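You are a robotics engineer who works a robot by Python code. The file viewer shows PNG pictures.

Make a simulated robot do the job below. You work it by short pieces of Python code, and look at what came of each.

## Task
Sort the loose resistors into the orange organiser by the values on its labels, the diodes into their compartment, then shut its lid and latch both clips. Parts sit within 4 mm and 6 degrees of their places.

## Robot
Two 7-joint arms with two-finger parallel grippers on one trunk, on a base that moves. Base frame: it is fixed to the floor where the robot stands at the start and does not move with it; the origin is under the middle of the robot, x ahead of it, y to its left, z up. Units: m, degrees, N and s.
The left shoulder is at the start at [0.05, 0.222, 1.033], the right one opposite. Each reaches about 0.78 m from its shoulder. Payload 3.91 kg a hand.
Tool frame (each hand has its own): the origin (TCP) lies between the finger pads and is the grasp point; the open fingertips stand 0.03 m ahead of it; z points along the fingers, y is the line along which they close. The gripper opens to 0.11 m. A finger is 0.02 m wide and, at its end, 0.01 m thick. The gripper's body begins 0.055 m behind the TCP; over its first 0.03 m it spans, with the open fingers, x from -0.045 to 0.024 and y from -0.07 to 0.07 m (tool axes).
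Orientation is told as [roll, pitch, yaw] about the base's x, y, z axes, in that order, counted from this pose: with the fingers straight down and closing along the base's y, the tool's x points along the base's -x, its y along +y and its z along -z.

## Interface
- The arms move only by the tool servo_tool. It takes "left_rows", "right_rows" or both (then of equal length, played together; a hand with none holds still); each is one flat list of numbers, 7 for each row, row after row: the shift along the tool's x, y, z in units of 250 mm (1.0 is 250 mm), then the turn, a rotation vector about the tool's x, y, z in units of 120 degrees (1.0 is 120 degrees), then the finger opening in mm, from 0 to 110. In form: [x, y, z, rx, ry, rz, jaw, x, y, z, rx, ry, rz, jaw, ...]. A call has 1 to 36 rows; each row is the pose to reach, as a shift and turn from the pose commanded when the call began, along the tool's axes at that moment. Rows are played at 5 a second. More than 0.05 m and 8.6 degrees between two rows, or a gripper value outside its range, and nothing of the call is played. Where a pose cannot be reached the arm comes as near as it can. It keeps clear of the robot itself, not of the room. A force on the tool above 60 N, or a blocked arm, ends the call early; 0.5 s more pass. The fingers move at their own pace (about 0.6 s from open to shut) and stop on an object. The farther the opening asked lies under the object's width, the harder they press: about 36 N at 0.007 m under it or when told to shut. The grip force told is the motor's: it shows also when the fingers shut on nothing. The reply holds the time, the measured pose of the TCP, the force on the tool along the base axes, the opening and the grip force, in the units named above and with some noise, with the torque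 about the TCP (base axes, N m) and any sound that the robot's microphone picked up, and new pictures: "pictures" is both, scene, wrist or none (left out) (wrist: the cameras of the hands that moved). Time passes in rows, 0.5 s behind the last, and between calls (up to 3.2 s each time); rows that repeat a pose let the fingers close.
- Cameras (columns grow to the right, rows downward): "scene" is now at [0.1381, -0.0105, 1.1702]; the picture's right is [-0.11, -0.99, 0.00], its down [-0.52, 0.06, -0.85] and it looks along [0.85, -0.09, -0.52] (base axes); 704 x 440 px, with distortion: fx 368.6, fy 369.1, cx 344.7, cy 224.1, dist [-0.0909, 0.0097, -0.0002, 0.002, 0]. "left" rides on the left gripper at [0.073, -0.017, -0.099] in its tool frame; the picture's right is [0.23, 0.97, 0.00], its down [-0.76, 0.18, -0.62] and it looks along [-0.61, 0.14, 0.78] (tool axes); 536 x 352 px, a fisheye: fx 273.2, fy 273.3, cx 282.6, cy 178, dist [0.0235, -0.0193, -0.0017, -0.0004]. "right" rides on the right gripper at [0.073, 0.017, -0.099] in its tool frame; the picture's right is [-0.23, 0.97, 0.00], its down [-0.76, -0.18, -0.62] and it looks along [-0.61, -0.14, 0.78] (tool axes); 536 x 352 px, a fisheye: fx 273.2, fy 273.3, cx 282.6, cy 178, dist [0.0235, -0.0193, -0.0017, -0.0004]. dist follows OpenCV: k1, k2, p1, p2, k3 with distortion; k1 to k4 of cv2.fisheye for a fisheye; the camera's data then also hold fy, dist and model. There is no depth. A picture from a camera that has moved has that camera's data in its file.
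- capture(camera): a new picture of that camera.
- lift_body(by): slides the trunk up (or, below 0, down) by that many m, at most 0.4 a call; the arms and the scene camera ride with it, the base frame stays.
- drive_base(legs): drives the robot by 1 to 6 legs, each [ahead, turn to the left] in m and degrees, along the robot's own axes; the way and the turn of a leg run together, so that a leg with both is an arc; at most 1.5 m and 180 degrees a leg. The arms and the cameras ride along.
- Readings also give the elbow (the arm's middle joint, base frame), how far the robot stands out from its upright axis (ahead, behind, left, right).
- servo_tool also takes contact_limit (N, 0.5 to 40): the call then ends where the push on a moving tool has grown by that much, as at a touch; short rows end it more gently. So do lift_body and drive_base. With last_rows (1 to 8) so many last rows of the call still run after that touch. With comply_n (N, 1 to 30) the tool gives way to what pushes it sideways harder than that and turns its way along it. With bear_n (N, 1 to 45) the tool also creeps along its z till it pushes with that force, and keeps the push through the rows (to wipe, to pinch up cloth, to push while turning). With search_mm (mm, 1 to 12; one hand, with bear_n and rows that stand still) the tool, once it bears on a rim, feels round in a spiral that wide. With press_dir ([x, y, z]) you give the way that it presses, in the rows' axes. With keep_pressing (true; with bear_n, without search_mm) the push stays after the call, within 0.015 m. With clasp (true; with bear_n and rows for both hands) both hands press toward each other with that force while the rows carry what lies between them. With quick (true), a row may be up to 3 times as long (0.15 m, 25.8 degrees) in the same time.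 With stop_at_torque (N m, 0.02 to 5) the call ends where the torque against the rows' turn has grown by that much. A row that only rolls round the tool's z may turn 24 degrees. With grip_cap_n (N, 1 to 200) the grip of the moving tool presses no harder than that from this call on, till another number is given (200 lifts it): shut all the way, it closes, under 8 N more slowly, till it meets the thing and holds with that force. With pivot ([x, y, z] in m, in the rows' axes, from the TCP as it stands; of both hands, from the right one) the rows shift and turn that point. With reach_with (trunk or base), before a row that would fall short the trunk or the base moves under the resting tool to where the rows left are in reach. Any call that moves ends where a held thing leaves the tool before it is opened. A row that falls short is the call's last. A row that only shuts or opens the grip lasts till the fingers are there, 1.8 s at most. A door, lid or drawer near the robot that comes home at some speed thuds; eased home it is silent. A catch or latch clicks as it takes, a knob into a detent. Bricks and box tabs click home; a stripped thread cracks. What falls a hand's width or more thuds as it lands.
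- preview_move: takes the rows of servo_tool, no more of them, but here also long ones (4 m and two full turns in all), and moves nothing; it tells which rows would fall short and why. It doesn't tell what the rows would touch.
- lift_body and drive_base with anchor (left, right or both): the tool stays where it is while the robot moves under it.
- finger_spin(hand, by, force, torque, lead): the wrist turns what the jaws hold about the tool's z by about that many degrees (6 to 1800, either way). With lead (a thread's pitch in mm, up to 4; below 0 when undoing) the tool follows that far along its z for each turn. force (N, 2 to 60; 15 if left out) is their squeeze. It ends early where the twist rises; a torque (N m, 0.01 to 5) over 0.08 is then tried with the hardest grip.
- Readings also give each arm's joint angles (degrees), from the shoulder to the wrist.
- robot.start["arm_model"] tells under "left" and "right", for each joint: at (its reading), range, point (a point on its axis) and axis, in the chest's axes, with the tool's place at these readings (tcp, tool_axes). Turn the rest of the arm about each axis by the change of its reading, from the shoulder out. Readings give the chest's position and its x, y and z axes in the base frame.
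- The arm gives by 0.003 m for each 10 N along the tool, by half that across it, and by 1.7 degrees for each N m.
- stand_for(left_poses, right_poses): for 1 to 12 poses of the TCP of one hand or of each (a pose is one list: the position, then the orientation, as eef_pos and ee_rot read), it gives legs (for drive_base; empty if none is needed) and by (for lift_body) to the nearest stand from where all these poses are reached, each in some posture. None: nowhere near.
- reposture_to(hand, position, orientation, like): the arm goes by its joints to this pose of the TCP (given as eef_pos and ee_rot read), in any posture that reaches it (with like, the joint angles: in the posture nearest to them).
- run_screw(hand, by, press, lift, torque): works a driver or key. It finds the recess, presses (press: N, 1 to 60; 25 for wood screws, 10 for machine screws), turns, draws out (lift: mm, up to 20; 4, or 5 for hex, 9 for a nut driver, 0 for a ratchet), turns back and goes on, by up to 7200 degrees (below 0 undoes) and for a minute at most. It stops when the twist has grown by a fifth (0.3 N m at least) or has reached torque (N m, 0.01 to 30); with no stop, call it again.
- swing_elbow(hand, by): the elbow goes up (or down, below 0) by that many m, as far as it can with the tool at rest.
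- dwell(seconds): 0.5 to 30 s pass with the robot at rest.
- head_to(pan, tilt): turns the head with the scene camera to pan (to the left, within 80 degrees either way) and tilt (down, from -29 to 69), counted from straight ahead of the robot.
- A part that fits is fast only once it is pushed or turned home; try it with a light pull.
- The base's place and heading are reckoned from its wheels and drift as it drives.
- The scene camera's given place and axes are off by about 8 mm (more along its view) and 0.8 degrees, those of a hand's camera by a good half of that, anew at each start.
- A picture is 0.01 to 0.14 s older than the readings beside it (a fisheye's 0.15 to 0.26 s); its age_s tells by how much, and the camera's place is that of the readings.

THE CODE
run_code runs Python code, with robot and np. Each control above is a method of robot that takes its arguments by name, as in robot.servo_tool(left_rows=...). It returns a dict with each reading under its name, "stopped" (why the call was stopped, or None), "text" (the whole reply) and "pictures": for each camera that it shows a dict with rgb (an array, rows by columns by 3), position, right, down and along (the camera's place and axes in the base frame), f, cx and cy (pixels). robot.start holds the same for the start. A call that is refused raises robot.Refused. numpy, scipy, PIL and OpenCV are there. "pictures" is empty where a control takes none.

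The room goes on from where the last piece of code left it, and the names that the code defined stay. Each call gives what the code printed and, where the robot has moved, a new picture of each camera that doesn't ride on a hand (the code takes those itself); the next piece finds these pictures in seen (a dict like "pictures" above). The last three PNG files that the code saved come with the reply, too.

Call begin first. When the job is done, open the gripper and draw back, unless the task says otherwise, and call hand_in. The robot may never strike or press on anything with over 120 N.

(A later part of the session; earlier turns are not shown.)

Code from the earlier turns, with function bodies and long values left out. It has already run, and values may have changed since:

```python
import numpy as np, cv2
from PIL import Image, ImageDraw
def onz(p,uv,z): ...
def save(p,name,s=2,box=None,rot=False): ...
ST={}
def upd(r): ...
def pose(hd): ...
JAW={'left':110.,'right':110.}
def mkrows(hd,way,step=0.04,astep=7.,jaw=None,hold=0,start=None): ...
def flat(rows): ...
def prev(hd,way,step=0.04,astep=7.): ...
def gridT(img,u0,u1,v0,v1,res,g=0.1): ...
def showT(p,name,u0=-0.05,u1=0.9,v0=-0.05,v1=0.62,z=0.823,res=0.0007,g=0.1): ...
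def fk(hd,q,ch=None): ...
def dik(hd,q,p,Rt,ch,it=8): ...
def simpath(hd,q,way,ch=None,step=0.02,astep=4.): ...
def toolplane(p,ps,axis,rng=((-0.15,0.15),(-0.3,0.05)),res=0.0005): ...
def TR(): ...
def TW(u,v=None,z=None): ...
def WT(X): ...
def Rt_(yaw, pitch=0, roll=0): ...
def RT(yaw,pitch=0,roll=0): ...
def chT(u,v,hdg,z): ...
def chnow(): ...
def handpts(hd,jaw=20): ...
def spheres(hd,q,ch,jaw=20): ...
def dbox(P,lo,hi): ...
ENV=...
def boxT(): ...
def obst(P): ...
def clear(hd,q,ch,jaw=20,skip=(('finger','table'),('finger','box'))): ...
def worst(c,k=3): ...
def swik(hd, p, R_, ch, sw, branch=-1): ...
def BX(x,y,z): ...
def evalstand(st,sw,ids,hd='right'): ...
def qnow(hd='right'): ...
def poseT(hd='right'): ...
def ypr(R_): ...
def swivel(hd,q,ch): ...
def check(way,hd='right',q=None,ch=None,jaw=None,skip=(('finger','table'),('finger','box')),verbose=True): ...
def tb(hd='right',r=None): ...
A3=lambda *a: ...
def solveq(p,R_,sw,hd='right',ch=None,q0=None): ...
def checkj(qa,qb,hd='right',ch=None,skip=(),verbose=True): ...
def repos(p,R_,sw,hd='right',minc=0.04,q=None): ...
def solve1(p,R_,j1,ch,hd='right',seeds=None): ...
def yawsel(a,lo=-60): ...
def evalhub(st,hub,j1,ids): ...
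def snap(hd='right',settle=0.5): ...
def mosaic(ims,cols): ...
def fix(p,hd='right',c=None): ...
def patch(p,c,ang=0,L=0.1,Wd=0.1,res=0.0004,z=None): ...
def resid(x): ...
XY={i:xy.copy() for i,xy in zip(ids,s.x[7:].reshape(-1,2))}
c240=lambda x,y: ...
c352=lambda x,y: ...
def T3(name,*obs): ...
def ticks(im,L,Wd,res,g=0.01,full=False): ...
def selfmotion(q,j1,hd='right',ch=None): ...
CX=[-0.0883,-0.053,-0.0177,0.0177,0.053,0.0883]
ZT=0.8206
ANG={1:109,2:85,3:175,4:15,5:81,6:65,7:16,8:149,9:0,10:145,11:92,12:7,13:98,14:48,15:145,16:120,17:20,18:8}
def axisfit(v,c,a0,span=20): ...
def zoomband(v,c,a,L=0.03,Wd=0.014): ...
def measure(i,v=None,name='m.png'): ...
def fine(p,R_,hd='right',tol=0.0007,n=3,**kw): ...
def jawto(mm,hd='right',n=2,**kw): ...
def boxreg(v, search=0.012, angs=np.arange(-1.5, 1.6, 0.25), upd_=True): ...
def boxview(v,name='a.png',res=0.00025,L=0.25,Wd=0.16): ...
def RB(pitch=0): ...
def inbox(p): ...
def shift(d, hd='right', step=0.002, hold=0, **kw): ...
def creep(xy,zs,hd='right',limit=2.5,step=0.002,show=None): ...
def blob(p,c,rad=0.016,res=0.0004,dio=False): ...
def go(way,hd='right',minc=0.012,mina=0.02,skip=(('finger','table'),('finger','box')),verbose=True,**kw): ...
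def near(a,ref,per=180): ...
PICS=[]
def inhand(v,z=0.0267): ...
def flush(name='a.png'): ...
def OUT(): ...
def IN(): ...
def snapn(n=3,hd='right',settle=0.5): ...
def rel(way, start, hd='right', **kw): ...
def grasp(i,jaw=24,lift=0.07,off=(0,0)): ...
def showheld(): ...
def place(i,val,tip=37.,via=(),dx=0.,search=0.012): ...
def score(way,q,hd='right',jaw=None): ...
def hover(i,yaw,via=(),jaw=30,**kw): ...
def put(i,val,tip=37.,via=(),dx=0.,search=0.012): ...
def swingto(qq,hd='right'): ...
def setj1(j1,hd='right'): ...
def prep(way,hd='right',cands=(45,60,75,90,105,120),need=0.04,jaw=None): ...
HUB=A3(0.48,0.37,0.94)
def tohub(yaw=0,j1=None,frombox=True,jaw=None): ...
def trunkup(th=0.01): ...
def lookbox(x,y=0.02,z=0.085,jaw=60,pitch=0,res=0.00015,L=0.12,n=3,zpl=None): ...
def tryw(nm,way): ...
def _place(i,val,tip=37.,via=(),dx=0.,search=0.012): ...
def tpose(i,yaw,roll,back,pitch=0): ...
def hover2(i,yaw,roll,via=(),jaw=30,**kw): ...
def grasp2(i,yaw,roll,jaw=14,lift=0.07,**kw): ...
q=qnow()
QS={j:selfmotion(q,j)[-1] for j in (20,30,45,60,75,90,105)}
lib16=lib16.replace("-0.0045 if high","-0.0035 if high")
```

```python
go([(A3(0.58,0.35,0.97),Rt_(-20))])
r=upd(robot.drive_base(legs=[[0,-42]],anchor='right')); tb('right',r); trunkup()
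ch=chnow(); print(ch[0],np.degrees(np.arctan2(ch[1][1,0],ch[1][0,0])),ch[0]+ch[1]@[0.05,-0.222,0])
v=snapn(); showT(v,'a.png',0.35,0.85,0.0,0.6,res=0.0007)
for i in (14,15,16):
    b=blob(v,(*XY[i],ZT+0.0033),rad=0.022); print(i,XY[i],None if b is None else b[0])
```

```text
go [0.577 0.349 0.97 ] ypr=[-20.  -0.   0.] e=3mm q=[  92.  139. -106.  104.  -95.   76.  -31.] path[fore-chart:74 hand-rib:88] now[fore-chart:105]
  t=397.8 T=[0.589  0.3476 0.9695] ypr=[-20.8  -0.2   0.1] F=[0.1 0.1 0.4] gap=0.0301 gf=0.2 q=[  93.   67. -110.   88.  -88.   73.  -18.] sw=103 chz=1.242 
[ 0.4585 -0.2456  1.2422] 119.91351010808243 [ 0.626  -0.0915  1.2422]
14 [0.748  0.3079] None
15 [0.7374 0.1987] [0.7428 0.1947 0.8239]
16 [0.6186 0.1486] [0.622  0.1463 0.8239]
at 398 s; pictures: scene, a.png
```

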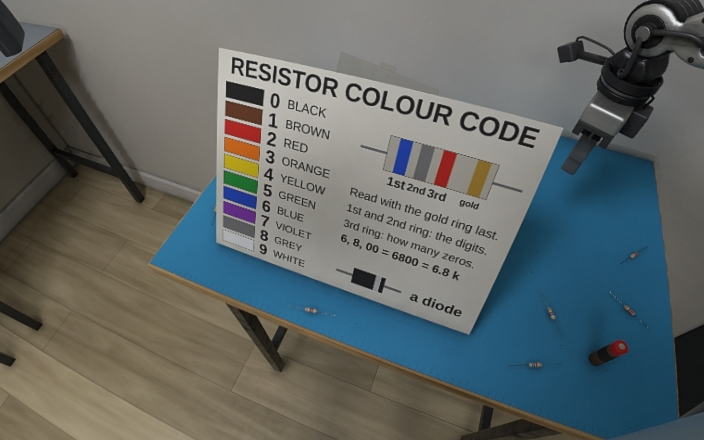

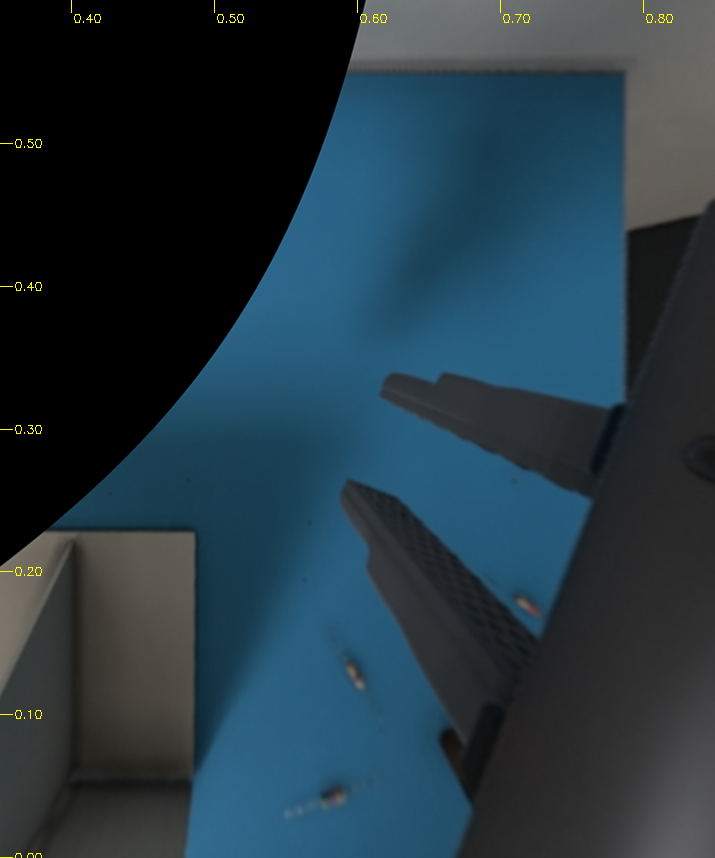

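```python
lib18=r'''
def showT(p,name,u0=-0.05,u1=0.9,v0=-0.05,v1=0.62,z=0.823,res=0.0007,g=0.1):
    im=patch(p,((u0+u1)/2,(v0+v1)/2,z),0,u1-u0,v1-v0,res)[0]
    im=gridT(im,u0,u1,v0,v1,res,g)
    if name: Image.fromarray(im).save(name)
    return im
def stage(i,xy,yaw,via=()):
    R_=Rt_(yaw)
    go(list(via)+[(A3(*xy,0.92),R_)],astep=8)
    prep([(A3(*xy,ZT+0.03),R_)])
    go([(A3(*xy,ZT+0.042),R_)],step=0.02,verbose=False)
    r=shift([0,0,-0.018],step=0.0012,contact_limit=2.5); p=poseT()[0]
    print(f'  laid at {p.round(4)} stopped={bool(r["stopped"])}'); assert r['stopped']
    jawto(14,n=3); shift([0,0,0.012],step=0.004); go([(A3(*xy,0.92),R_)],step=0.02,verbose=False)
    XY[i]=p[:2].copy(); ANG[i]=yaw
'''
open('lib18.py','w').write(lib18); exec(lib18)
for i in (14,15,16,17,18): XY[i]=XY[i]+[0.004,-0.003]
ENV['cap']=(0.69,0.094)
SP=[(0.575,0.385),(0.54,0.385),(0.505,0.385),(0.47,0.385),(0.435,0.385)]
try:
    hover(14,48,via=[(A3(0.66,0.33,0.94),Rt_(15))]); grasp(14)
    stage(14,SP[4],80)
    hover(15,-35,via=[(A3(0.62,0.33,0.95),Rt_(20)),(A3(0.72,0.24,0.96),Rt_(-35))]); grasp(15,lift=0.1)
    stage(15,SP[3],80,via=[(A3(0.62,0.33,0.95),Rt_(20))])
finally: flush()
```

```text
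go [0.753 0.305 0.922] ypr=[48. -0.  0.] e=2mm q=[  85.   90. -110.   92.  -91.   65. -106.] path[hand-chart:97 cam-chart:113] now[fore-chart:214]
  go [0.752 0.304 0.866] ypr=[48. -0.  0.] e=2mm q=[  78.   84. -114.   86.  -88.   54. -106.] path[hand-table:102 cam-table:134] now[fore-table:189]
  part 14: [0.7536 0.3064 0.8239] moved [0.0016 0.0015] area 127 angle 47.6 (was 48.0) score 24.8
  touch z=0.8513 off=[-0.1 -1. ] stopped=True
  gap 0.005 F [-0.3, -0.3, 0.1]
  held gap 0.005
  go [0.434 0.383 0.921] ypr=[80.  0. -0.] e=3mm q=[  82.   36. -103.   59.  -86.   72. -117.] path[cam-rib:40 hand-lid:47] now[fore-chart:51]
  prep [ 0.037  0.009 44.002  0.   ] -> None [ 0.037  0.009 44.002  0.   ]
Traceback (most recent call last):
  File "code63", line 24, in <module>
    stage(14,SP[4],80)
    ~~~~~^^^^^^^^^^^^^
RuntimeError: unsafe path err=0.0000 fore-chart:17 hand-lid:36 cam-rib:47 elbow-chart:63 q=[  75.   32. -103.   50.  -87.   66. -121.] lim=44
at 413 s; pictures: scene, a.png
```

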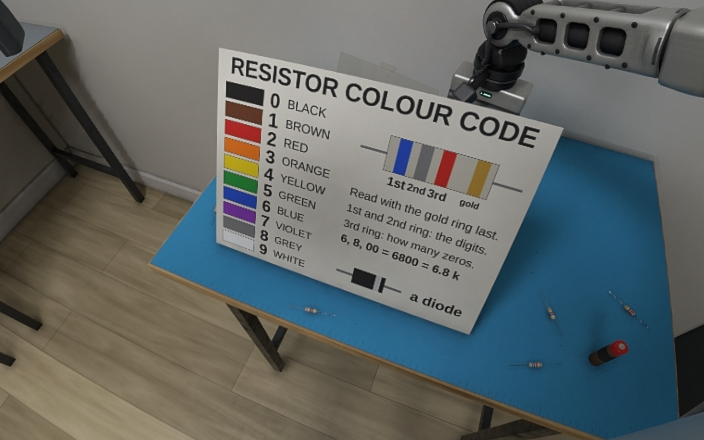

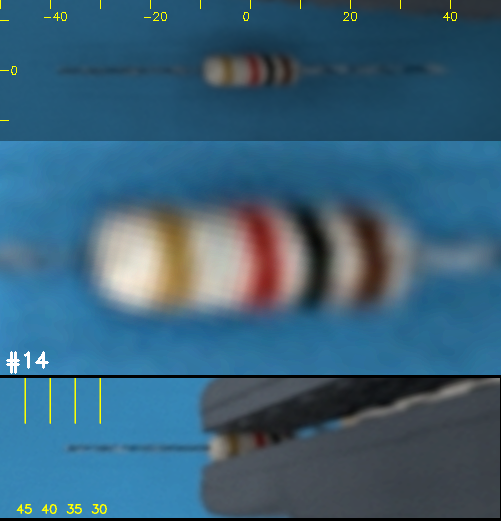

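```python
q=qnow()
for j in (90,100,110):
    pa=selfmotion(q,j); print(pa[-1].round(0),[round(fk('right',a,chnow())[2][3][2],3) for a in (pa[0],pa[-1])],checkj(q,pa[-1],verbose=False),np.round(score([(A3(*SP[4],ZT+0.03),Rt_(80))],pa[-1]),3))
```

```text
[  89.   34. -120.   59.  -74.   65. -118.] [np.float64(1.201), np.float64(1.23)] 0.044928133436066976 [ 0.041  0.013 27.283  0.   ]
[  98.   28. -141.   59.  -54.   56. -123.] [np.float64(1.201), np.float64(1.263)] 0.039274638100186755 [0.03  0.017 6.38  0.   ]
[  98.   28. -141.   59.  -54.   56. -123.] [np.float64(1.201), np.float64(1.263)] 0.039274638100186755 [0.03  0.017 6.38  0.   ]
at 413 s; pictures: none, as the robot has not moved
```

```python
SP=[(0.485,0.375),(0.515,0.375),(0.545,0.375),(0.575,0.375),(0.605,0.375)]
VAL={14:'1k'}
try:
    stage(14,SP[0],80)
    hover(15,-35,via=[(A3(0.62,0.33,0.95),Rt_(20)),(A3(0.72,0.24,0.96),Rt_(-35))]); grasp(15,lift=0.1)
    stage(15,SP[1],80,via=[(A3(0.62,0.33,0.95),Rt_(20))])
finally: flush()
```

```text
go [0.485 0.376 0.92 ] ypr=[80.  0.  0.] e=1mm q=[  82.   46. -103.   69.  -88.   70. -117.] path[cam-rib:40 fore-chart:57] now[fore-chart:68]
  laid at [0.4869 0.3739 0.8522] stopped=True
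  go [0.74  0.196 0.922] ypr=[-35.  -0.  -0.] e=3mm q=[  81.  106. -109.  118. -102.   65.  -10.] path[cam-rib:42 fore-chart:70] now[fore-cap:183]
  go [0.744 0.197 0.866] ypr=[-35.   0.   0.] e=3mm q=[  76.   99. -116.  112. -105.   53.   -8.] path[hand-cap:46 finger-cap:68] now[fore-cap:136]
  part 15: [0.7409 0.1977 0.8239] moved [-0.0005  0.002 ] area 131 angle 145.3 (was 145.0) score 19.6
  touch z=0.8495 off=[2.6 0.1] stopped=True
  gap 0.0053 F [0.1, -0.4, 0.5]
  held gap 0.0053
  go [0.515 0.374 0.921] ypr=[80. -0. -0.] e=2mm q=[  80.   51.  -99.   73.  -91.   72. -118.] path[cam-rib:60 cam-chart:73] now[fore-chart:78]
  laid at [0.5141 0.3769 0.851 ] stopped=True
at 447 s; pictures: scene, a.png
```

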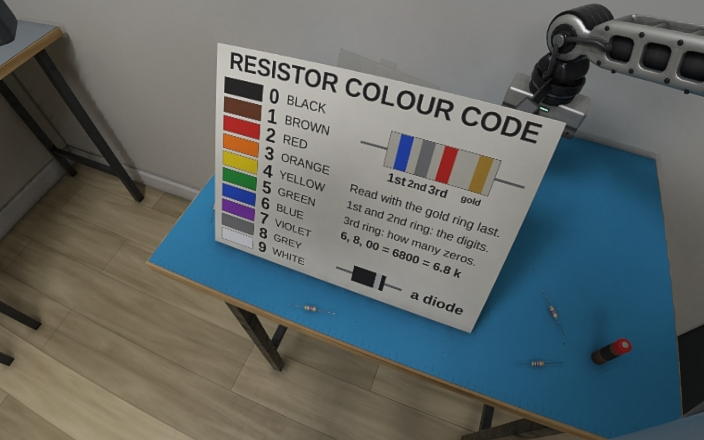

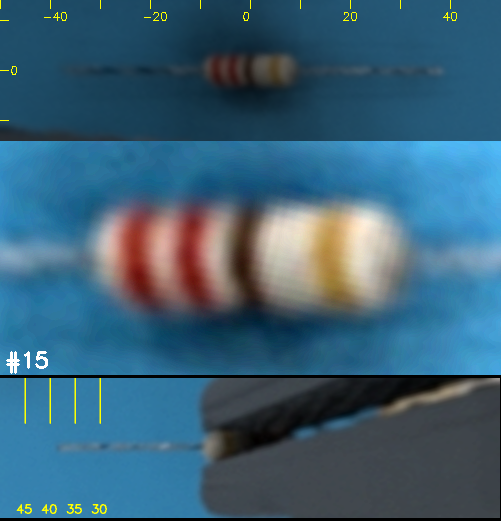

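```python
VAL[15]='220'
go([(A3(0.62,0.30,0.96),Rt_(20))],jaw=24,astep=8)
q=qnow(); QS={j:selfmotion(q,j)[-1] for j in (60,75,90,105)}
for i,yaw in [(16,-60),(16,120),(17,20),(17,-160)]:
    R_=Rt_(yaw); tryw(f'{i} {yaw}',[(A3(0.64,0.25,0.97),R_),(A3(*XY[i],0.97),R_),(A3(*XY[i],ZT+0.03),)])
```

```text
go [0.622 0.299 0.961] ypr=[20. -1. -0.] e=2mm q=[ 80.  78. -95. 102. -96.  76. -55.] path[cam-chart:54 cam-rib:61] now[fore-chart:101]
16 -60 J1 90 err 0.000 lim 6 [  75.   82. -120.  125. -122.   56.   53.] hand-cap:19 finger-cap:49 hand-chart:58
16 120 J1 90 err 0.000 lim 6 [  76.   82. -121.  125. -122.   56. -126.] cam-chart:35 hand-cap:38 cam-cap:42
17 20 J1 105 err 0.092 lim 0 [  85.   75. -143.  137. -139.   56.   -2.] cam-chart:23 hand-cap:30 finger-cap:30
17 -160 J1 105 err 0.092 lim 0 [  79.   77. -135.  137. -139.   58.  172.] finger-cap:30 cam-cap:33 hand-cap:47
at 449 s; pictures: scene
```

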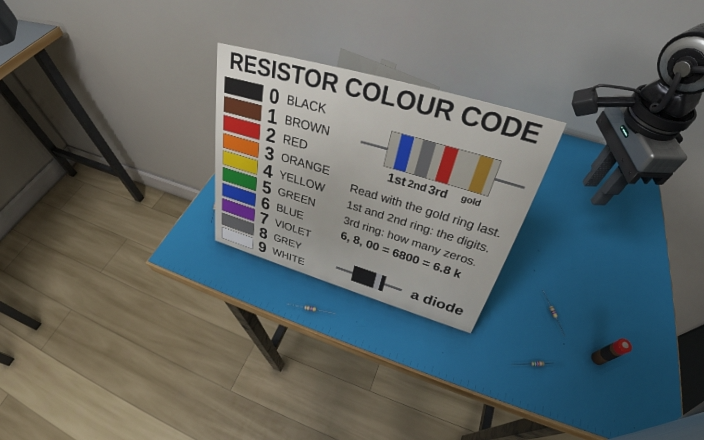

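```python
try:
    setj1(90)
    hover(16,120,via=[(A3(0.64,0.27,0.95),Rt_(120))],jaw=26); grasp(16,jaw=22)
    stage(16,SP[2],80,via=[(A3(0.63,0.29,0.93),Rt_(110))])
    go([(A3(0.64,0.25,0.96),Rt_(40))],jaw=24,astep=8)
    r=upd(robot.drive_base(legs=[[-0.06,0]],anchor='right')); tb('right',r); trunkup()
finally: flush()
q=qnow(); QS={j:selfmotion(q,j)[-1] for j in (60,75,90,105)}
for i,yaw in [(17,20),(17,-160)]:
    R_=Rt_(yaw); tryw(f'{i} {yaw}',([(A3(0.64,0.25,0.97),Rt_(-70))] if yaw<0 else [])+[(A3(0.63,0.22,0.96),R_),(A3(*XY[i],0.93),R_),(A3(*XY[i],ZT+0.03),)])
```

```text
swung 0.009 [  85.   78. -102.  102.  -95.   74.  -55.] chz 1.2427 
  go [0.62  0.148 0.923] ypr=[120.  -0.   0.] e=5mm q=[  71.   90. -103.  133. -112.   67. -132.] path[cam-chart:39 finger-cap:51] now[fore-chart:85]
  go [0.622 0.145 0.866] ypr=[120.   0.  -0.] e=2mm q=[  70.   83. -113.  126. -121.   58. -127.] path[hand-cap:44 finger-cap:48] now[fore-chart:74]
  part 16: [0.6217 0.1516 0.8239] moved [-0.0009  0.006 ] area 131 angle 121.2 (was 120.0) score 27.1
  touch z=0.8515 off=[0.1 0.2] stopped=True
  gap 0.0054 F [-0.4, -0.1, -0.6]
  held gap 0.0054
  go [0.541 0.378 0.917] ypr=[80.  0.  0.] e=6mm q=[  78.   54.  -98.   72.  -91.   71. -121.] path[hand-chart:58 cam-chart:61] now[fore-chart:93]
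  laid at [0.5496 0.3732 0.8516] stopped=True
  go [0.639 0.249 0.957] ypr=[40.  0.  0.] e=3mm q=[ 77.  87. -96. 114. -98.  73. -72.] path[cam-chart:28 cam-rib:82] now[fore-chart:98]
  t=480.3 T=[0.6389 0.2492 0.9583] ypr=[40.2  0.2  0.1] F=[0.2 0.8 0. ] gap=0.0243 gf=0.1 q=[ 77.  80. -94. 106. -97.  75. -73.] sw=99 chz=1.242 STOP stopped in leg 1: the robot was blocked (base on something outside, behind, 0.15 m up); the commanded pose is now the measured one
   > stops so far: 1
   > stopped in leg 1: the robot was blocked (base on something outside, behind, 0.15 m up); the commanded pose is now the measured one
17 20 J1 90 err 0.000 lim 2 [  71.   75. -121.  131. -131.   59.  -10.] cam-chart:17 hand-cap:30 finger-cap:47
17 -160 J1 90 err 0.000 lim 2 [  69.   75. -120.  131. -131.   59.  170.] cam-chart:33 cam-cap:33 finger-cap:47
at 480 s; pictures: scene, a.png
```

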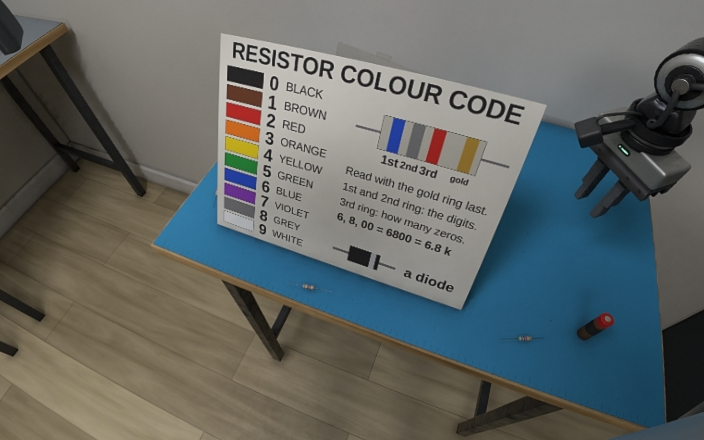

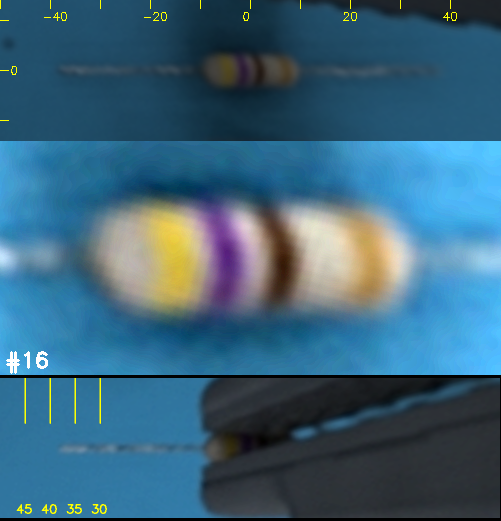

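```python
VAL[16]='470'
ch=chnow(); print(ch[0],np.degrees(np.arctan2(ch[1][1,0],ch[1][0,0])),ST['stands out']); tb('left')
Rl=TR().T@pose('left')[1]
way=[(A3(0.14,-0.36,1.22),Rt_(200)),(A3(0.16,-0.52,1.12),Rt_(290)),(A3(0.26,-0.62,1.05),Rt_(345,-10))]
check(way,'left'); prev('left',[(TW(w[0]),TR()@w[1]) for w in way],astep=8);
```

```text
[ 0.4765 -0.2786  1.2424] 119.90791388711521 [0.436, 0.293, 0.49, 0.571]
  t=480.3 T=[ 0.1635 -0.0757  1.2718] ypr=[130.1  -9.8   0.2] F=[-0.4 -0.1  0.1] gap=0.02 gf=0.0 q=[123.  47. -81. 118. -64. 107. -94.] sw=92 chz=1.242 
  sim q=[133. 138. -20.  91.  36. 115. 134.] sw=-11 err=0.6056 limit J2:0 | finger-chart:319 finger-rib:321 hand-rib:342 hand-chart:349
left hand would fall short: row 7, 8, 9, 10, 11, 12, 13, 14, 15, 16, 17, 18, 19, 20, 21, 22, 23, 24, 25, 26, 27, 28 (row 7: joint 1, 4, 6 at its end (1 is at the shoulder); short by 0.021 m and 5.0 degrees; another posture of the arm reaches the last pose; with reach_with the robot looks for a place from which the rows are in reach)
at 480 s; pictures: scene
```

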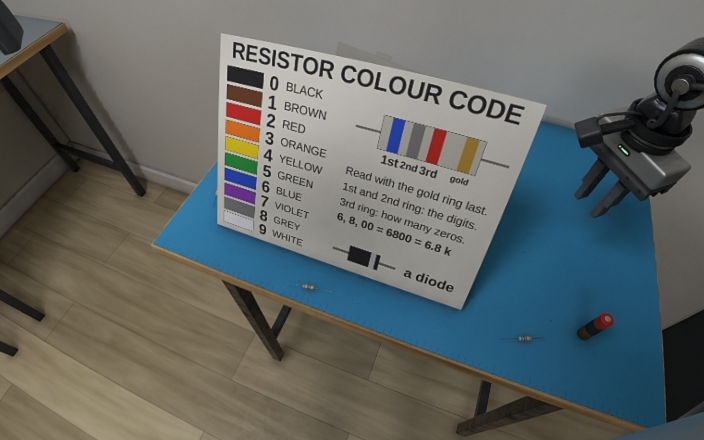

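```python
go([(A3(0.72,0.24,1.0),Rt_(-30)),(A3(0.84,0.12,1.02),Rt_(-105))],jaw=100,astep=8)
v=snapn(); save(v,'right.png',2.5,rot=True,box=(0,0,536,240)); VT=v
```

```text
go [0.838 0.119 1.025] ypr=[-105.    0.   -0.] e=5mm q=[ 79. 128. -92. 124. -90.  78.  40.] path[cam-chart:38 finger-cap:90] now[fore-cap:291]
at 485 s; pictures: scene, right.png
```

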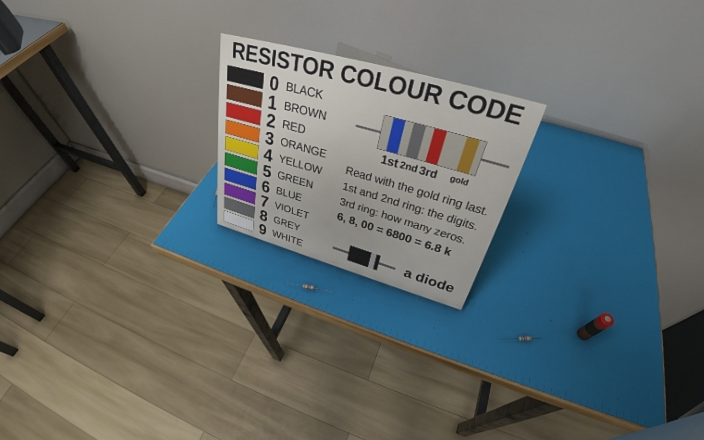

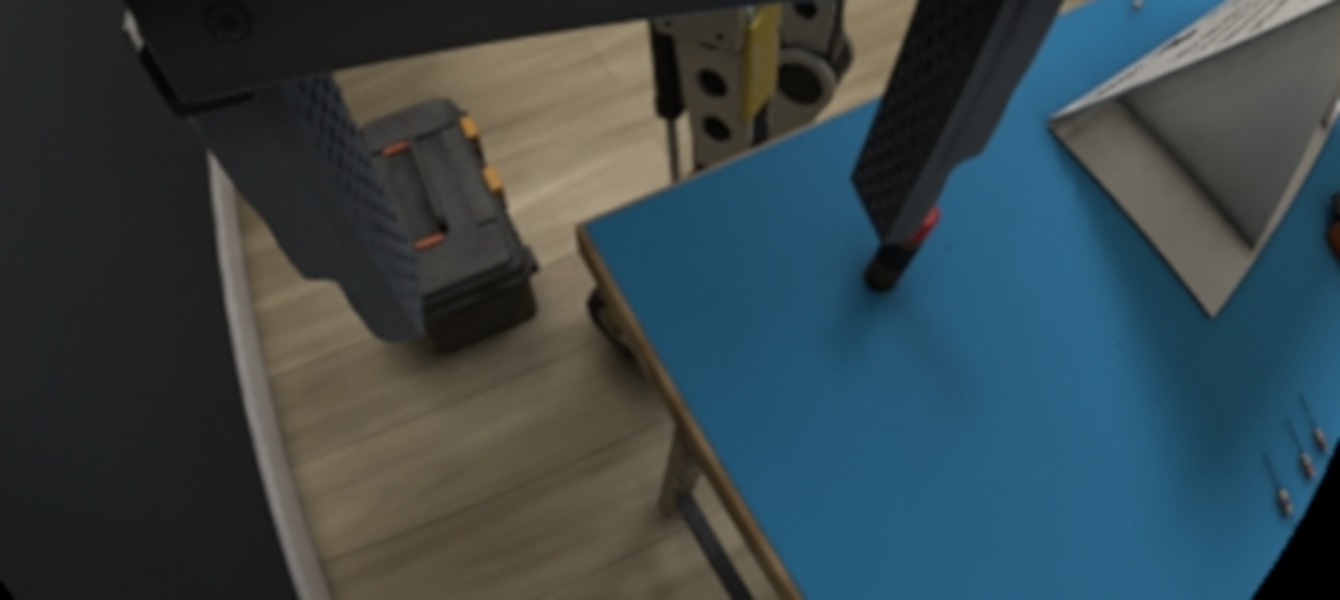

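```python
for nm,xy,z in [('tb near-left',(536,316),0),('tb near-right',(440,353),0),('tb far-left top',(450,98),0.19),('tb near-left top',(532,268),0.19),('leg',(668,515),0),('table corner',(581,226),ZT),('cap base',(878,279),ZT),('chart corner',(1049,124),ZT),('foot',(1213,317),ZT)]:
    print(nm,WT(onz(VT,c240(*xy),z)).round(3))
go([(A3(0.72,0.24,1.0),Rt_(-110))],jaw=24,astep=8)
q=qnow(); QS={j:selfmotion(q,j)[-1] for j in (60,75,90,105)}
R_=Rt_(-160); tryw('17',[(A3(0.62,0.22,0.95),Rt_(-130)),(A3(0.60,0.15,0.92),Rt_(-150)),(A3(*XY[17],0.90),R_),(A3(*XY[17],ZT+0.03),)])
```

```text
tb near-left [ 0.788 -0.357  0.   ]
tb near-right [ 0.974 -0.364  0.   ]
tb far-left top [ 0.778 -0.757  0.19 ]
tb near-left top [ 0.775 -0.345  0.19 ]
leg [0.748 0.065 0.   ]
table corner [ 0.811 -0.002  0.821]
cap base [0.689 0.101 0.821]
chart corner [0.502 0.075 0.821]
foot [0.504 0.248 0.821]
  go [0.722 0.24  0.997] ypr=[-110.   -0.    0.] e=3mm q=[ 77.  94. -88. 108. -92.  79.  64.] path[finger-cap:119 hand-chart:156] now[fore-chart:186]
17 J1 60 err 0.000 lim 6 [  40.   77.  -88.  131. -132.   65.  164.] cam-cap:33 hand-chart:39 hand-cap:48
at 487 s; pictures: scene
```

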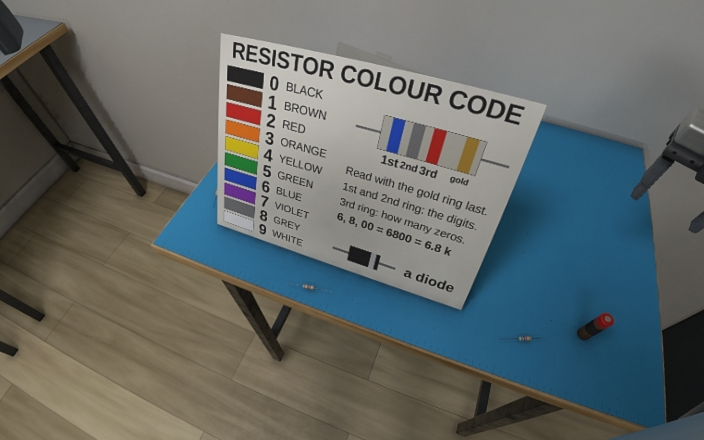

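```python
ENV['cap']=(0.69,0.099); ENV['ch_u']=(0.076,0.506)
try:
    setj1(60)
    go([(A3(0.62,0.22,0.95),Rt_(-130)),(A3(0.60,0.15,0.92),Rt_(-150))],jaw=28)
    go([(A3(*XY[17],0.90),Rt_(-158))],step=0.02)
    go([(A3(*XY[17],ZT+0.047),)],step=0.015,hold=1)
    v,im=measure(17,name=None); PICS.append(im)
    check([(A3(*XY[17],ZT+0.03),Rt_(near(ANG[17],-160)))])
finally: flush()
```

```text
swing too small 0.0061
  go [0.598 0.152 0.918] ypr=[-150.   -0.   -0.] e=3mm q=[  70.   79.  -98.  124. -109.   70.  139.] path[hand-chart:41 finger-cap:63] now[fore-chart:65]
  go [0.609 0.063 0.9  ] ypr=[-158.    0.    0.] e=3mm q=[  61.   82. -102.  138. -125.   68.  162.] path[hand-chart:42 finger-cap:54] now[fore-chart:120]
  go [0.605 0.067 0.869] ypr=[-158.    0.    0.] e=4mm q=[  58.   77. -103.  133. -129.   65.  164.] path[cam-cap:51 hand-cap:55] now[fore-chart:102]
  part 17: [0.6057 0.0639 0.8239] moved [-0.0013 -0.0011] area 121 angle 20.3 (was 20.0) score 34.0
  sim q=[  55.   76. -104.  131. -132.   62.  167.] sw=107 err=0.0000 limit J7:5 | cam-cap:34 hand-cap:51 hand-chart:61 finger-cap:63
at 494 s; pictures: scene, a.png
```

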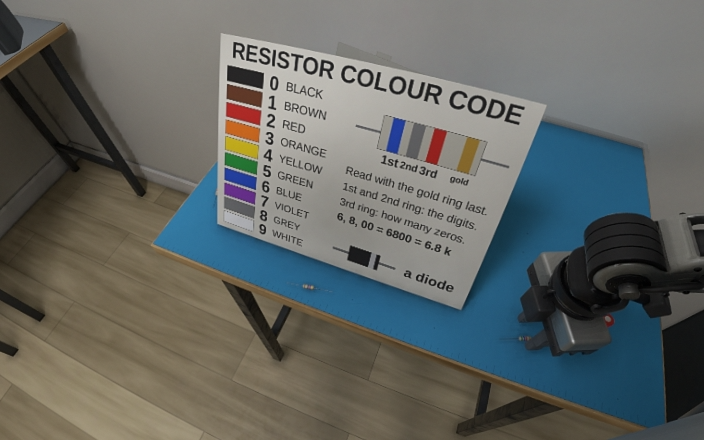

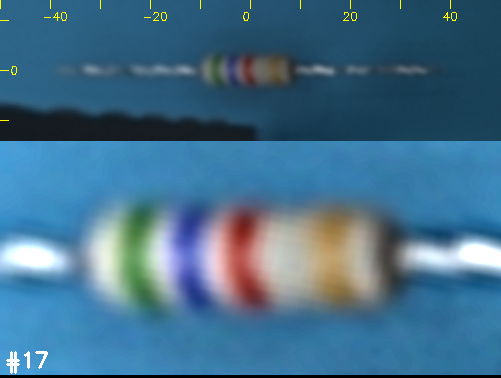

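```python
VAL[17]='5.6k'
try:
    grasp(17,jaw=22,lift=0.05)
    go([(A3(0.60,0.15,0.92),Rt_(-150)),(A3(0.63,0.26,0.95),Rt_(-110))])
    stage(17,(0.583,0.375),80,via=[(A3(0.64,0.33,0.95),Rt_(0))])
    go([(A3(0.64,0.30,0.95),Rt_(40))],jaw=28)
finally: flush()
q=qnow(); QS={j:selfmotion(q,j)[-1] for j in (60,75,90,105,120)}
b=blob(seen['scene'],(*XY[18],ZT+0.003),rad=0.03); print(b)
for yaw in (8,-172):
    R_=Rt_(yaw); ym=-100
    tryw(f'18 {yaw}',[(A3(0.63,0.25,0.95),Rt_(-30)),(A3(0.61,0.17,0.93),Rt_(-90)),(A3(0.58,0.05,0.90),Rt_(-110)),(A3(0.5,-0.0,0.90),Rt_(-160 if yaw<0 else -80)),(A3(0.40,-0.01,0.90),R_),(A3(*XY[18],0.90),R_),(A3(*XY[18],ZT+0.03),)])
    tryw(f'18b {yaw}',[(A3(0.63,0.25,0.95),Rt_(80)),(A3(0.61,0.17,0.93),Rt_(100)),(A3(0.58,0.05,0.90),Rt_(90)),(A3(0.5,-0.0,0.90),Rt_(50)),(A3(0.40,-0.01,0.90),Rt_(8)),(A3(*XY[18],0.90),),(A3(*XY[18],ZT+0.03),)])
```

```text
touch z=0.8513 off=[ 1.1 -1.5] stopped=True
  gap 0.0052 F [-0.1, 0.8, 0.1]
  held gap 0.0051
  go [0.631 0.259 0.951] ypr=[-110.   -0.   -0.] e=1mm q=[ 78.  77. -95. 102. -96.  74.  76.] path[hand-chart:41 finger-cap:58] now[fore-chart:92]
  go [0.583 0.376 0.92 ] ypr=[80.  0. -0.] e=1mm q=[  76.   52.  -94.   62.  -90.   73. -130.] path[hand-chart:83 cam-chart:84] now[fore-chart:110]
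  laid at [0.5811 0.3746 0.8527] stopped=True
  go [0.641 0.301 0.95 ] ypr=[40.  0.  0.] e=1mm q=[ 76.  74. -92.  92. -94.  74. -81.] path[cam-chart:59 fore-chart:111] now[fore-chart:116]
(array([0.2836, 0.0374, 0.8236]), np.float64(0.013510722942683651), np.float64(135.68))
18 8 J1 105 err 0.000 lim 4 [  88.    2. -128.   92.  -94.   52.   25.] finger-chart:22 hand-chart:31 cam-chart:51
18b 8 J1 60 err 0.000 lim 4 [  44.   11.  -75.   92. -135.   94.    5.] finger-chart:22 hand-chart:31 elbow-chart:38
18 -172 J1 60 err 0.028 lim 0 [  27.    3.  -54.   92. -155.  105.  169.] finger-chart:22 hand-chart:31 elbow-cap:40
18b -172 J1 60 err 0.000 lim 4 [  44.   11.  -75.   92. -135.   94.    5.] finger-chart:22 hand-chart:31 elbow-chart:38
at 517 s; pictures: scene, a.png
```

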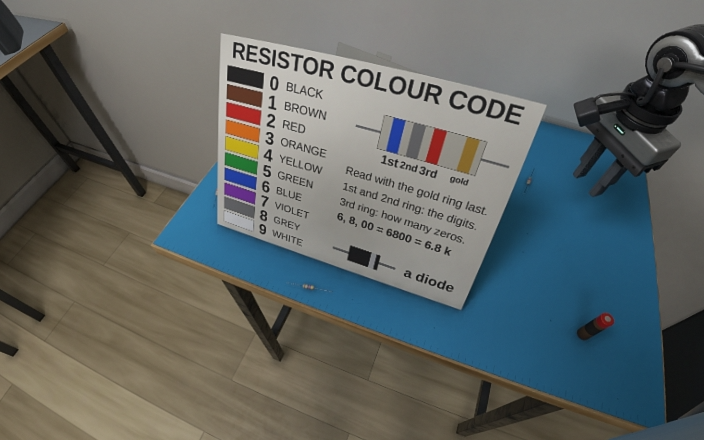

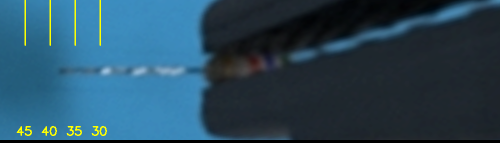

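```python
setj1(105)
W18=[(A3(0.63,0.25,0.94),Rt_(-30)),(A3(0.605,0.17,0.915),Rt_(-90)),(A3(0.565,0.07,0.89),Rt_(-100)),(A3(0.5,0.02,0.89),Rt_(-75)),(A3(0.40,0.005,0.89),Rt_(8)),(A3(0.29,0.02,0.89),Rt_(8))]
check(W18)
robot_prev=robot.preview_move(right_rows=flat(mkrows('right',[(TW(w[0]),TR()@w[1]) for w in W18],0.2,30))); print(robot_prev['text'])
go(W18[:3],astep=8)
go(W18[3:],astep=8)
```

```text
swung 0.042 [ 105.   70. -128.   92.  -85.   65.  -82.] chz 1.2411 
  sim q=[  92.    4. -124.   97.  -92.   56.   26.] sw=116 err=0.0000 limit J4:9 | hand-chart:24 cam-chart:25 finger-chart:30 cam-rib:37
every row is in reach
  go [0.563 0.071 0.888] ypr=[-100.    0.   -0.] e=3mm q=[  82.   68. -123.  134. -123.   64.  115.] path[hand-chart:24 finger-chart:38] now[fore-chart:87]
  go [0.29  0.018 0.892] ypr=[ 8. -0. -0.] e=3mm q=[  87.    7. -117.   98.  -97.   64.   25.] path[cam-chart:25 finger-chart:28] now[elbow-chart:64]
at 527 s; pictures: scene
```

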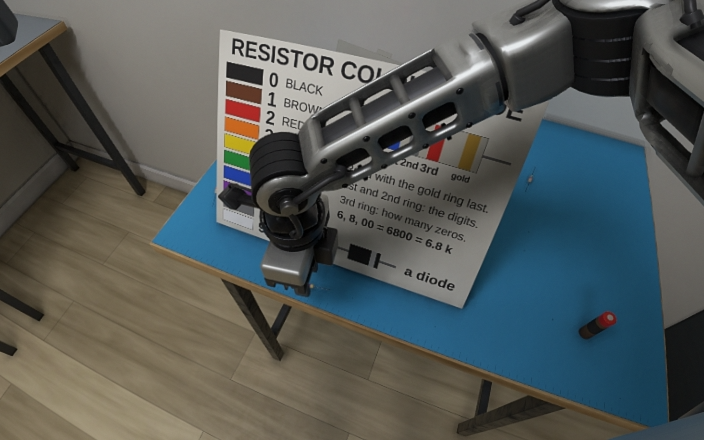

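```python
try:
    XY[18]=A3(0.287,0.030)
    go([(A3(*XY[18],ZT+0.047),Rt_(8))],jaw=26,step=0.012,hold=1)
    v,im=measure(18,name=None); PICS.append(im)
    grasp(18,jaw=20,lift=0.04)
    go([W18[4],W18[3],W18[2]],astep=8)
    go([W18[1],W18[0]],astep=8)
    stage(18,(0.615,0.37),80,via=[(A3(0.64,0.33,0.94),Rt_(30))])
    go([(A3(0.56,0.39,0.97),Rt_(80))],jaw=100)
    v=snapn(); PICS.append(showT(v,None,0.42,0.68,0.30,0.45,res=0.0005))
finally: flush()
```

```text
go [0.287 0.035 0.868] ypr=[8. 0. 0.] e=5mm q=[  84.    8. -118.   94.  -99.   61.   22.] path[finger-chart:23 hand-chart:34] now[elbow-chart:52]
  part 18: [0.2857 0.028  0.8239] moved [-0.0013 -0.002 ] area 128 angle 9.3 (was 8.0) score 16.9
  touch z=0.8513 off=[ 1. -3.] stopped=True
  gap 0.0052 F [-0.2, -0.3, 0.1]
  held gap 0.0051
  go [0.563 0.068 0.891] ypr=[-100.    0.   -0.] e=3mm q=[  81.   69. -121.  135. -122.   66.  114.] path[cam-chart:25 hand-chart:34] now[fore-chart:90]
  go [0.631 0.252 0.939] ypr=[-30.  -0.  -0.] e=2mm q=[  89.   77. -111.  104.  -95.   69.   -2.] path[hand-chart:24 finger-chart:56] now[fore-chart:89]
  go [0.615 0.372 0.919] ypr=[80. -0. -0.] e=3mm q=[  84.   57. -107.   66.  -84.   68. -132.] path[cam-chart:86 hand-chart:87] now[fore-chart:130]
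  laid at [0.614  0.3666 0.8499] stopped=True
  go [0.559 0.39  0.972] ypr=[80. -0. -0.] e=2mm q=[  88.   49. -103.   60.  -84.   76. -129.] path[cam-chart:74 cam-rib:104] now[fore-chart:120]
at 559 s; pictures: scene, a.png
```

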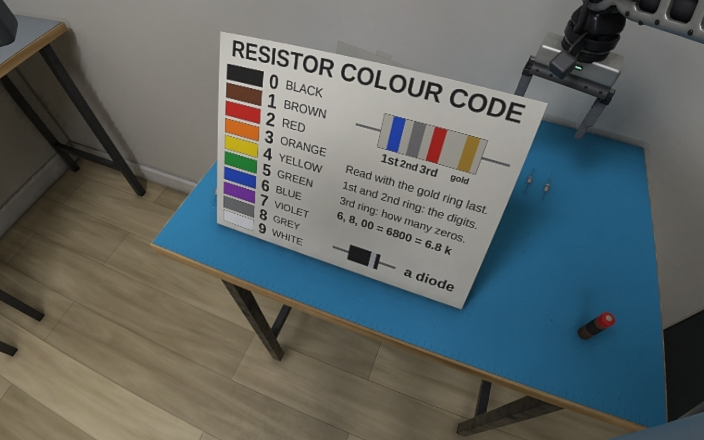

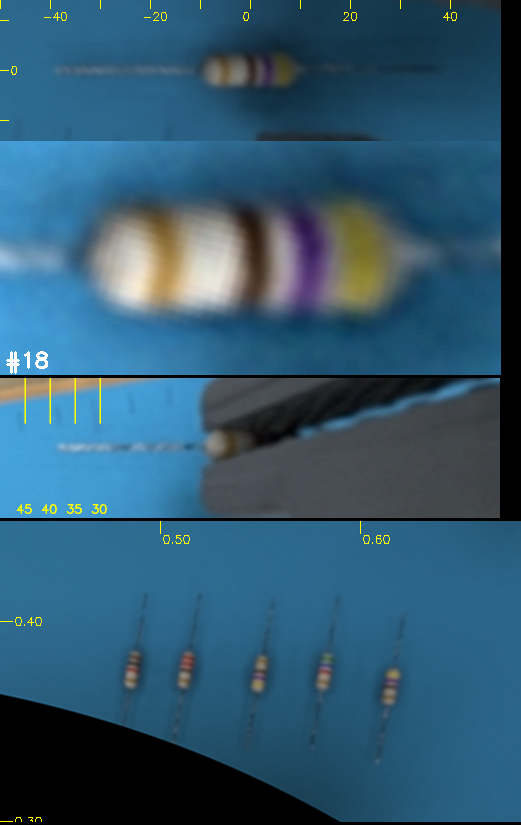

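```python
VAL[18]='470'
def hdg(): 
    ch=chnow(); return float(np.degrees(np.arctan2(ch[1][1,0],ch[1][0,0])))
go([(A3(0.66,0.28,1.03),Rt_(50)),(A3(0.69,0.21,1.06),Rt_(30))],jaw=20,astep=8)
r=upd(robot.drive_base(legs=[[0.025,0],[0,60-hdg()],[-0.23,0],[0,30]])); print(r['stopped'],chnow()[0],hdg())
d=-0.255-chnow()[0][1]
r=upd(robot.drive_base(legs=[[float(d),0]])); print(r['stopped'],chnow()[0],hdg()); tb()
showT(r['pictures']['scene'],'a.png',res=0.001)
```

```text
go [0.689 0.211 1.062] ypr=[30.  0. -0.] e=3mm q=[ 99.  94. -96. 117. -89.  93. -67.] path[cam-chart:51 cam-rib:105] now[fore-chart:192]
None [ 0.3475 -0.4572  1.2407] 89.93843587375825
None [ 0.3476 -0.2485  1.2406] 89.7680830201224
  t=569.4 T=[0.777  0.0693 1.0624] ypr=[-0.2  0.  -0.4] F=[-0.6  0.  -0.5] gap=0.0207 gf=0.1 q=[ 98.  94. -96. 117. -89.  93. -67.] sw=88 chz=1.241
at 569 s; pictures: scene, a.png
```

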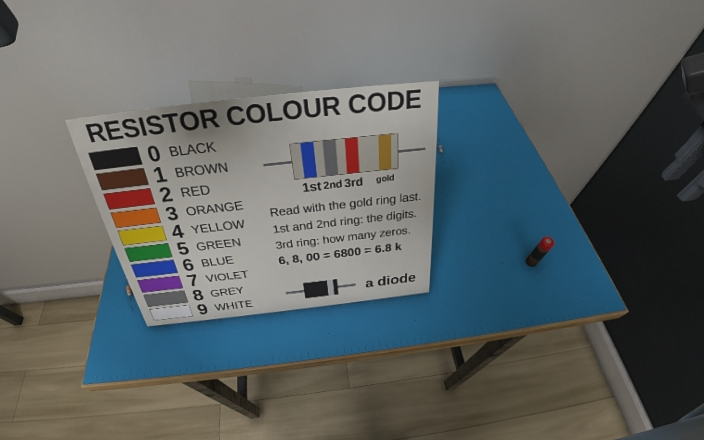

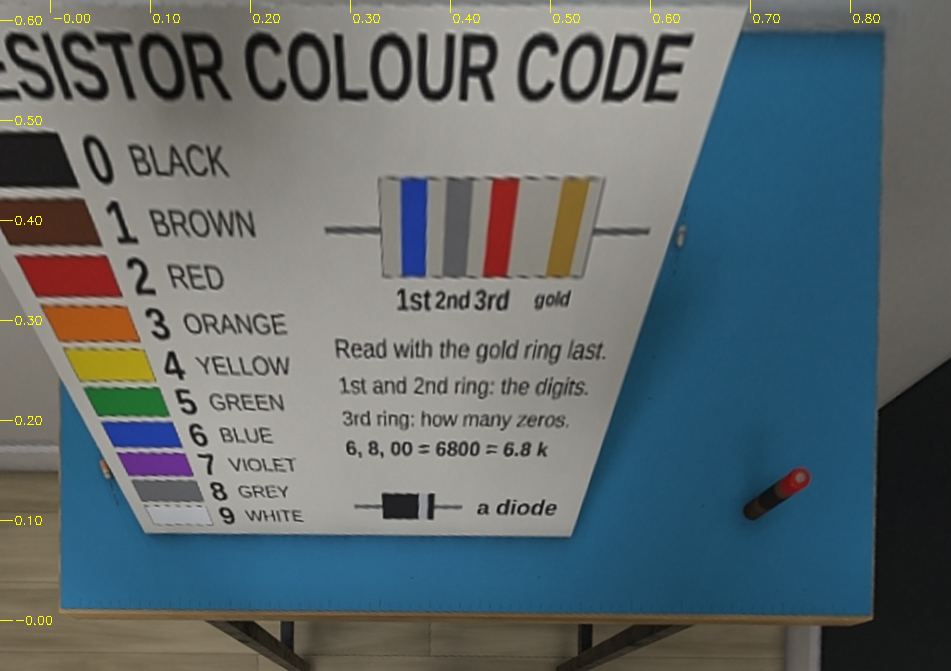

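```python
go([(A3(0.68,0.24,1.02),Rt_(20)),(A3(0.62,0.32,0.99),Rt_(20))],astep=8)
def simturn(h1,q=None,hd='right'):
    q=qnow(hd) if q is None else q; ch=chnow(); p,R_,_=fk(hd,q,ch); W={}; em=0
    for a in np.linspace(hdg(),h1,25):
        c=chT(ch[0][0],ch[0][1],a,ch[0][2]); q,e=dik(hd,q,p,R_,c); em=max(em,e)
        for k,v in clear(hd,q,c,JAW[hd]).items(): W[k]=min(W.get(k,9),v)
    print('simturn',q.round(0),round(em,4),worst(W,3)); return q,em,min(W.values())
q,e,c=simturn(158)
if e<0.003 and c>0.04:
    r=upd(robot.drive_base(legs=[[0,66]],anchor='right')); tb('right',r); print(chnow()[0],hdg())
```

```text
go [0.619 0.321 0.989] ypr=[20.  0.  0.] e=2mm q=[ 86.  34. -95.  60. -89.  81. -84.] path[cam-chart:59 finger-cap:111] now[fore-chart:122]
simturn [  84.  147. -103.   96.  -86.   73.  -94.] 0.0038 cam-chart:72 hand-chart:112 cam-rib:113
at 572 s; pictures: scene
```

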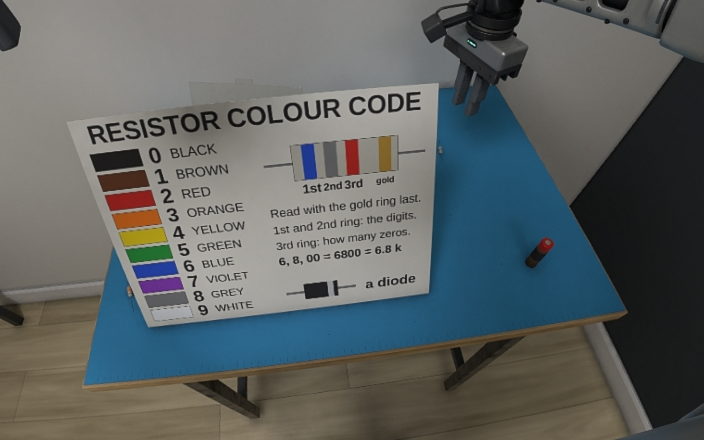

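```python
go([(A3(0.58,0.36,0.99),Rt_(50))],astep=8)
q,e,c=simturn(154)
if e<0.003 and c>0.04:
    r=upd(robot.drive_base(legs=[[0,62]],anchor='right')); tb('right',r); print(chnow()[0],hdg())
    go([(A3(0.54,0.39,0.97),Rt_(80))],jaw=100)
    v=snapn(); showT(v,'a.png',0.15,0.7,0.28,0.6,res=0.0006)
    for i in (14,15,16,17,18):
        b=blob(v,(*XY[i],ZT+0.0033),rad=0.016); print(i,XY[i],None if b is None else b[0][:2]-XY[i])
```

```text
go [0.583 0.357 0.991] ypr=[50.  0. -0.] e=4mm q=[  85.   22.  -94.   42.  -88.   83. -120.] path[cam-chart:66 cam-rib:95] now[fore-chart:102]
simturn [  83.  134. -101.   94.  -86.   74. -117.] 0.0 cam-chart:64 cam-rib:96 fore-chart:102
  t=582.4 T=[0.5567 0.3662 0.9916] ypr=[52.9  0.   0. ] F=[-0.2  1.4 -0.1] gap=0.0207 gf=0.0 q=[  84.  131. -100.   94.  -87.   76. -116.] sw=102 chz=1.236 
   > stops so far: 1
[ 0.3479 -0.25    1.2358] 154.20674031495193
  go [0.54  0.389 0.968] ypr=[80.  0.  0.] e=2mm q=[  86.  125. -104.   89.  -87.   74. -143.] path[cam-chart:68 cam-rib:82] now[fore-chart:93]
14 [0.4869 0.3739] [0.0006 0.0015]
15 [0.5141 0.3769] [-0.0001 -0.0016]
16 [0.5496 0.3732] [ 0.001 -0.   ]
17 [0.5811 0.3746] [ 0.0017 -0.001 ]
18 [0.614  0.3666] [ 0.0015 -0.0002]
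at 584 s; pictures: scene, a.png
```

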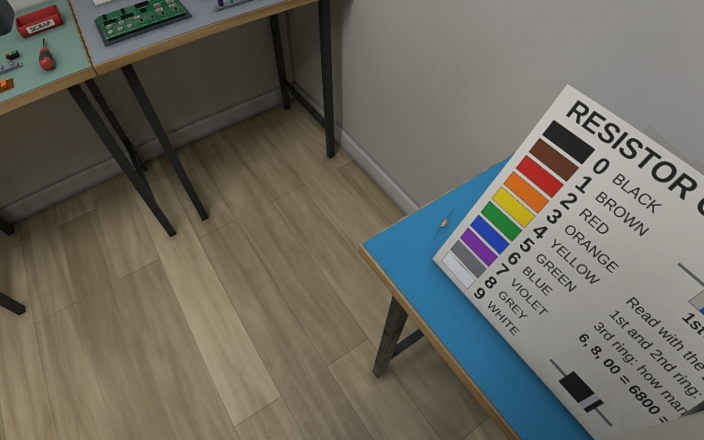

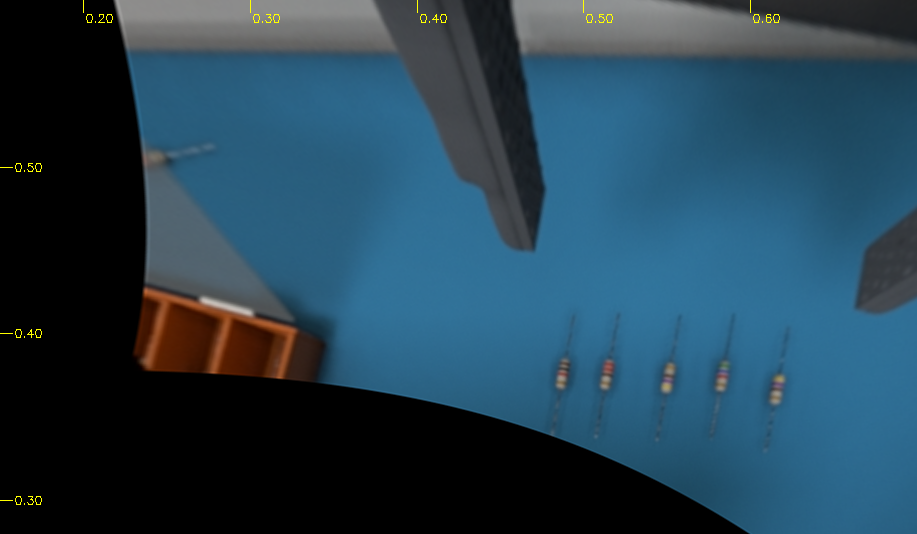

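```python
HUB=A3(0.45,0.375,0.94)
try:
    hover(15,80,via=[(A3(0.52,0.38,0.94),Rt_(80))],jaw=26); grasp(15,jaw=17)
    tohub(70,105,frombox=False)
finally: flush()
check(IN()+[(BX(CX[0],0.007,0.1),RB()),(BX(CX[0],0.007,0.05),)]);
```

```text
go [0.514 0.378 0.921] ypr=[80. -0.  0.] e=1mm q=[  87.  122. -112.   91.  -89.   65. -137.] path[fore-chart:60 cam-rib:61] now[fore-chart:60]
  go [0.514 0.378 0.869] ypr=[80. -0. -0.] e=1mm q=[  91.  117. -125.   86.  -88.   56. -137.] path[fore-chart:45 cam-rib:61] now[fore-chart:46]
  part 15: [0.5148 0.3761 0.8239] moved [ 0.0007 -0.0008] area 129 angle 79.5 (was 80.0) score 26.6
  touch z=0.8511 off=[ 0.9 -1.1] stopped=True
  gap 0.0055 F [-0.5, -0.1, -0.5]
  held gap 0.005
  go [0.455 0.374 0.939] ypr=[70.  0.  0.] e=5mm q=[  85.  117. -108.   97.  -90.   68. -116.] path[cam-rib:41 fore-chart:58] now[fore-chart:57]
   swung -0.047 [ 104.  121. -115.   97.  -99.   78. -117.] chz 1.232 
  sim q=[  88.   58. -127.   61.  -70.   56. -104.] sw=124 err=0.0000 limit J3:17 | fore-chart:23 hand-lid:32 finger-lid:33 cam-rib:40
at 597 s; pictures: scene, a.png
```

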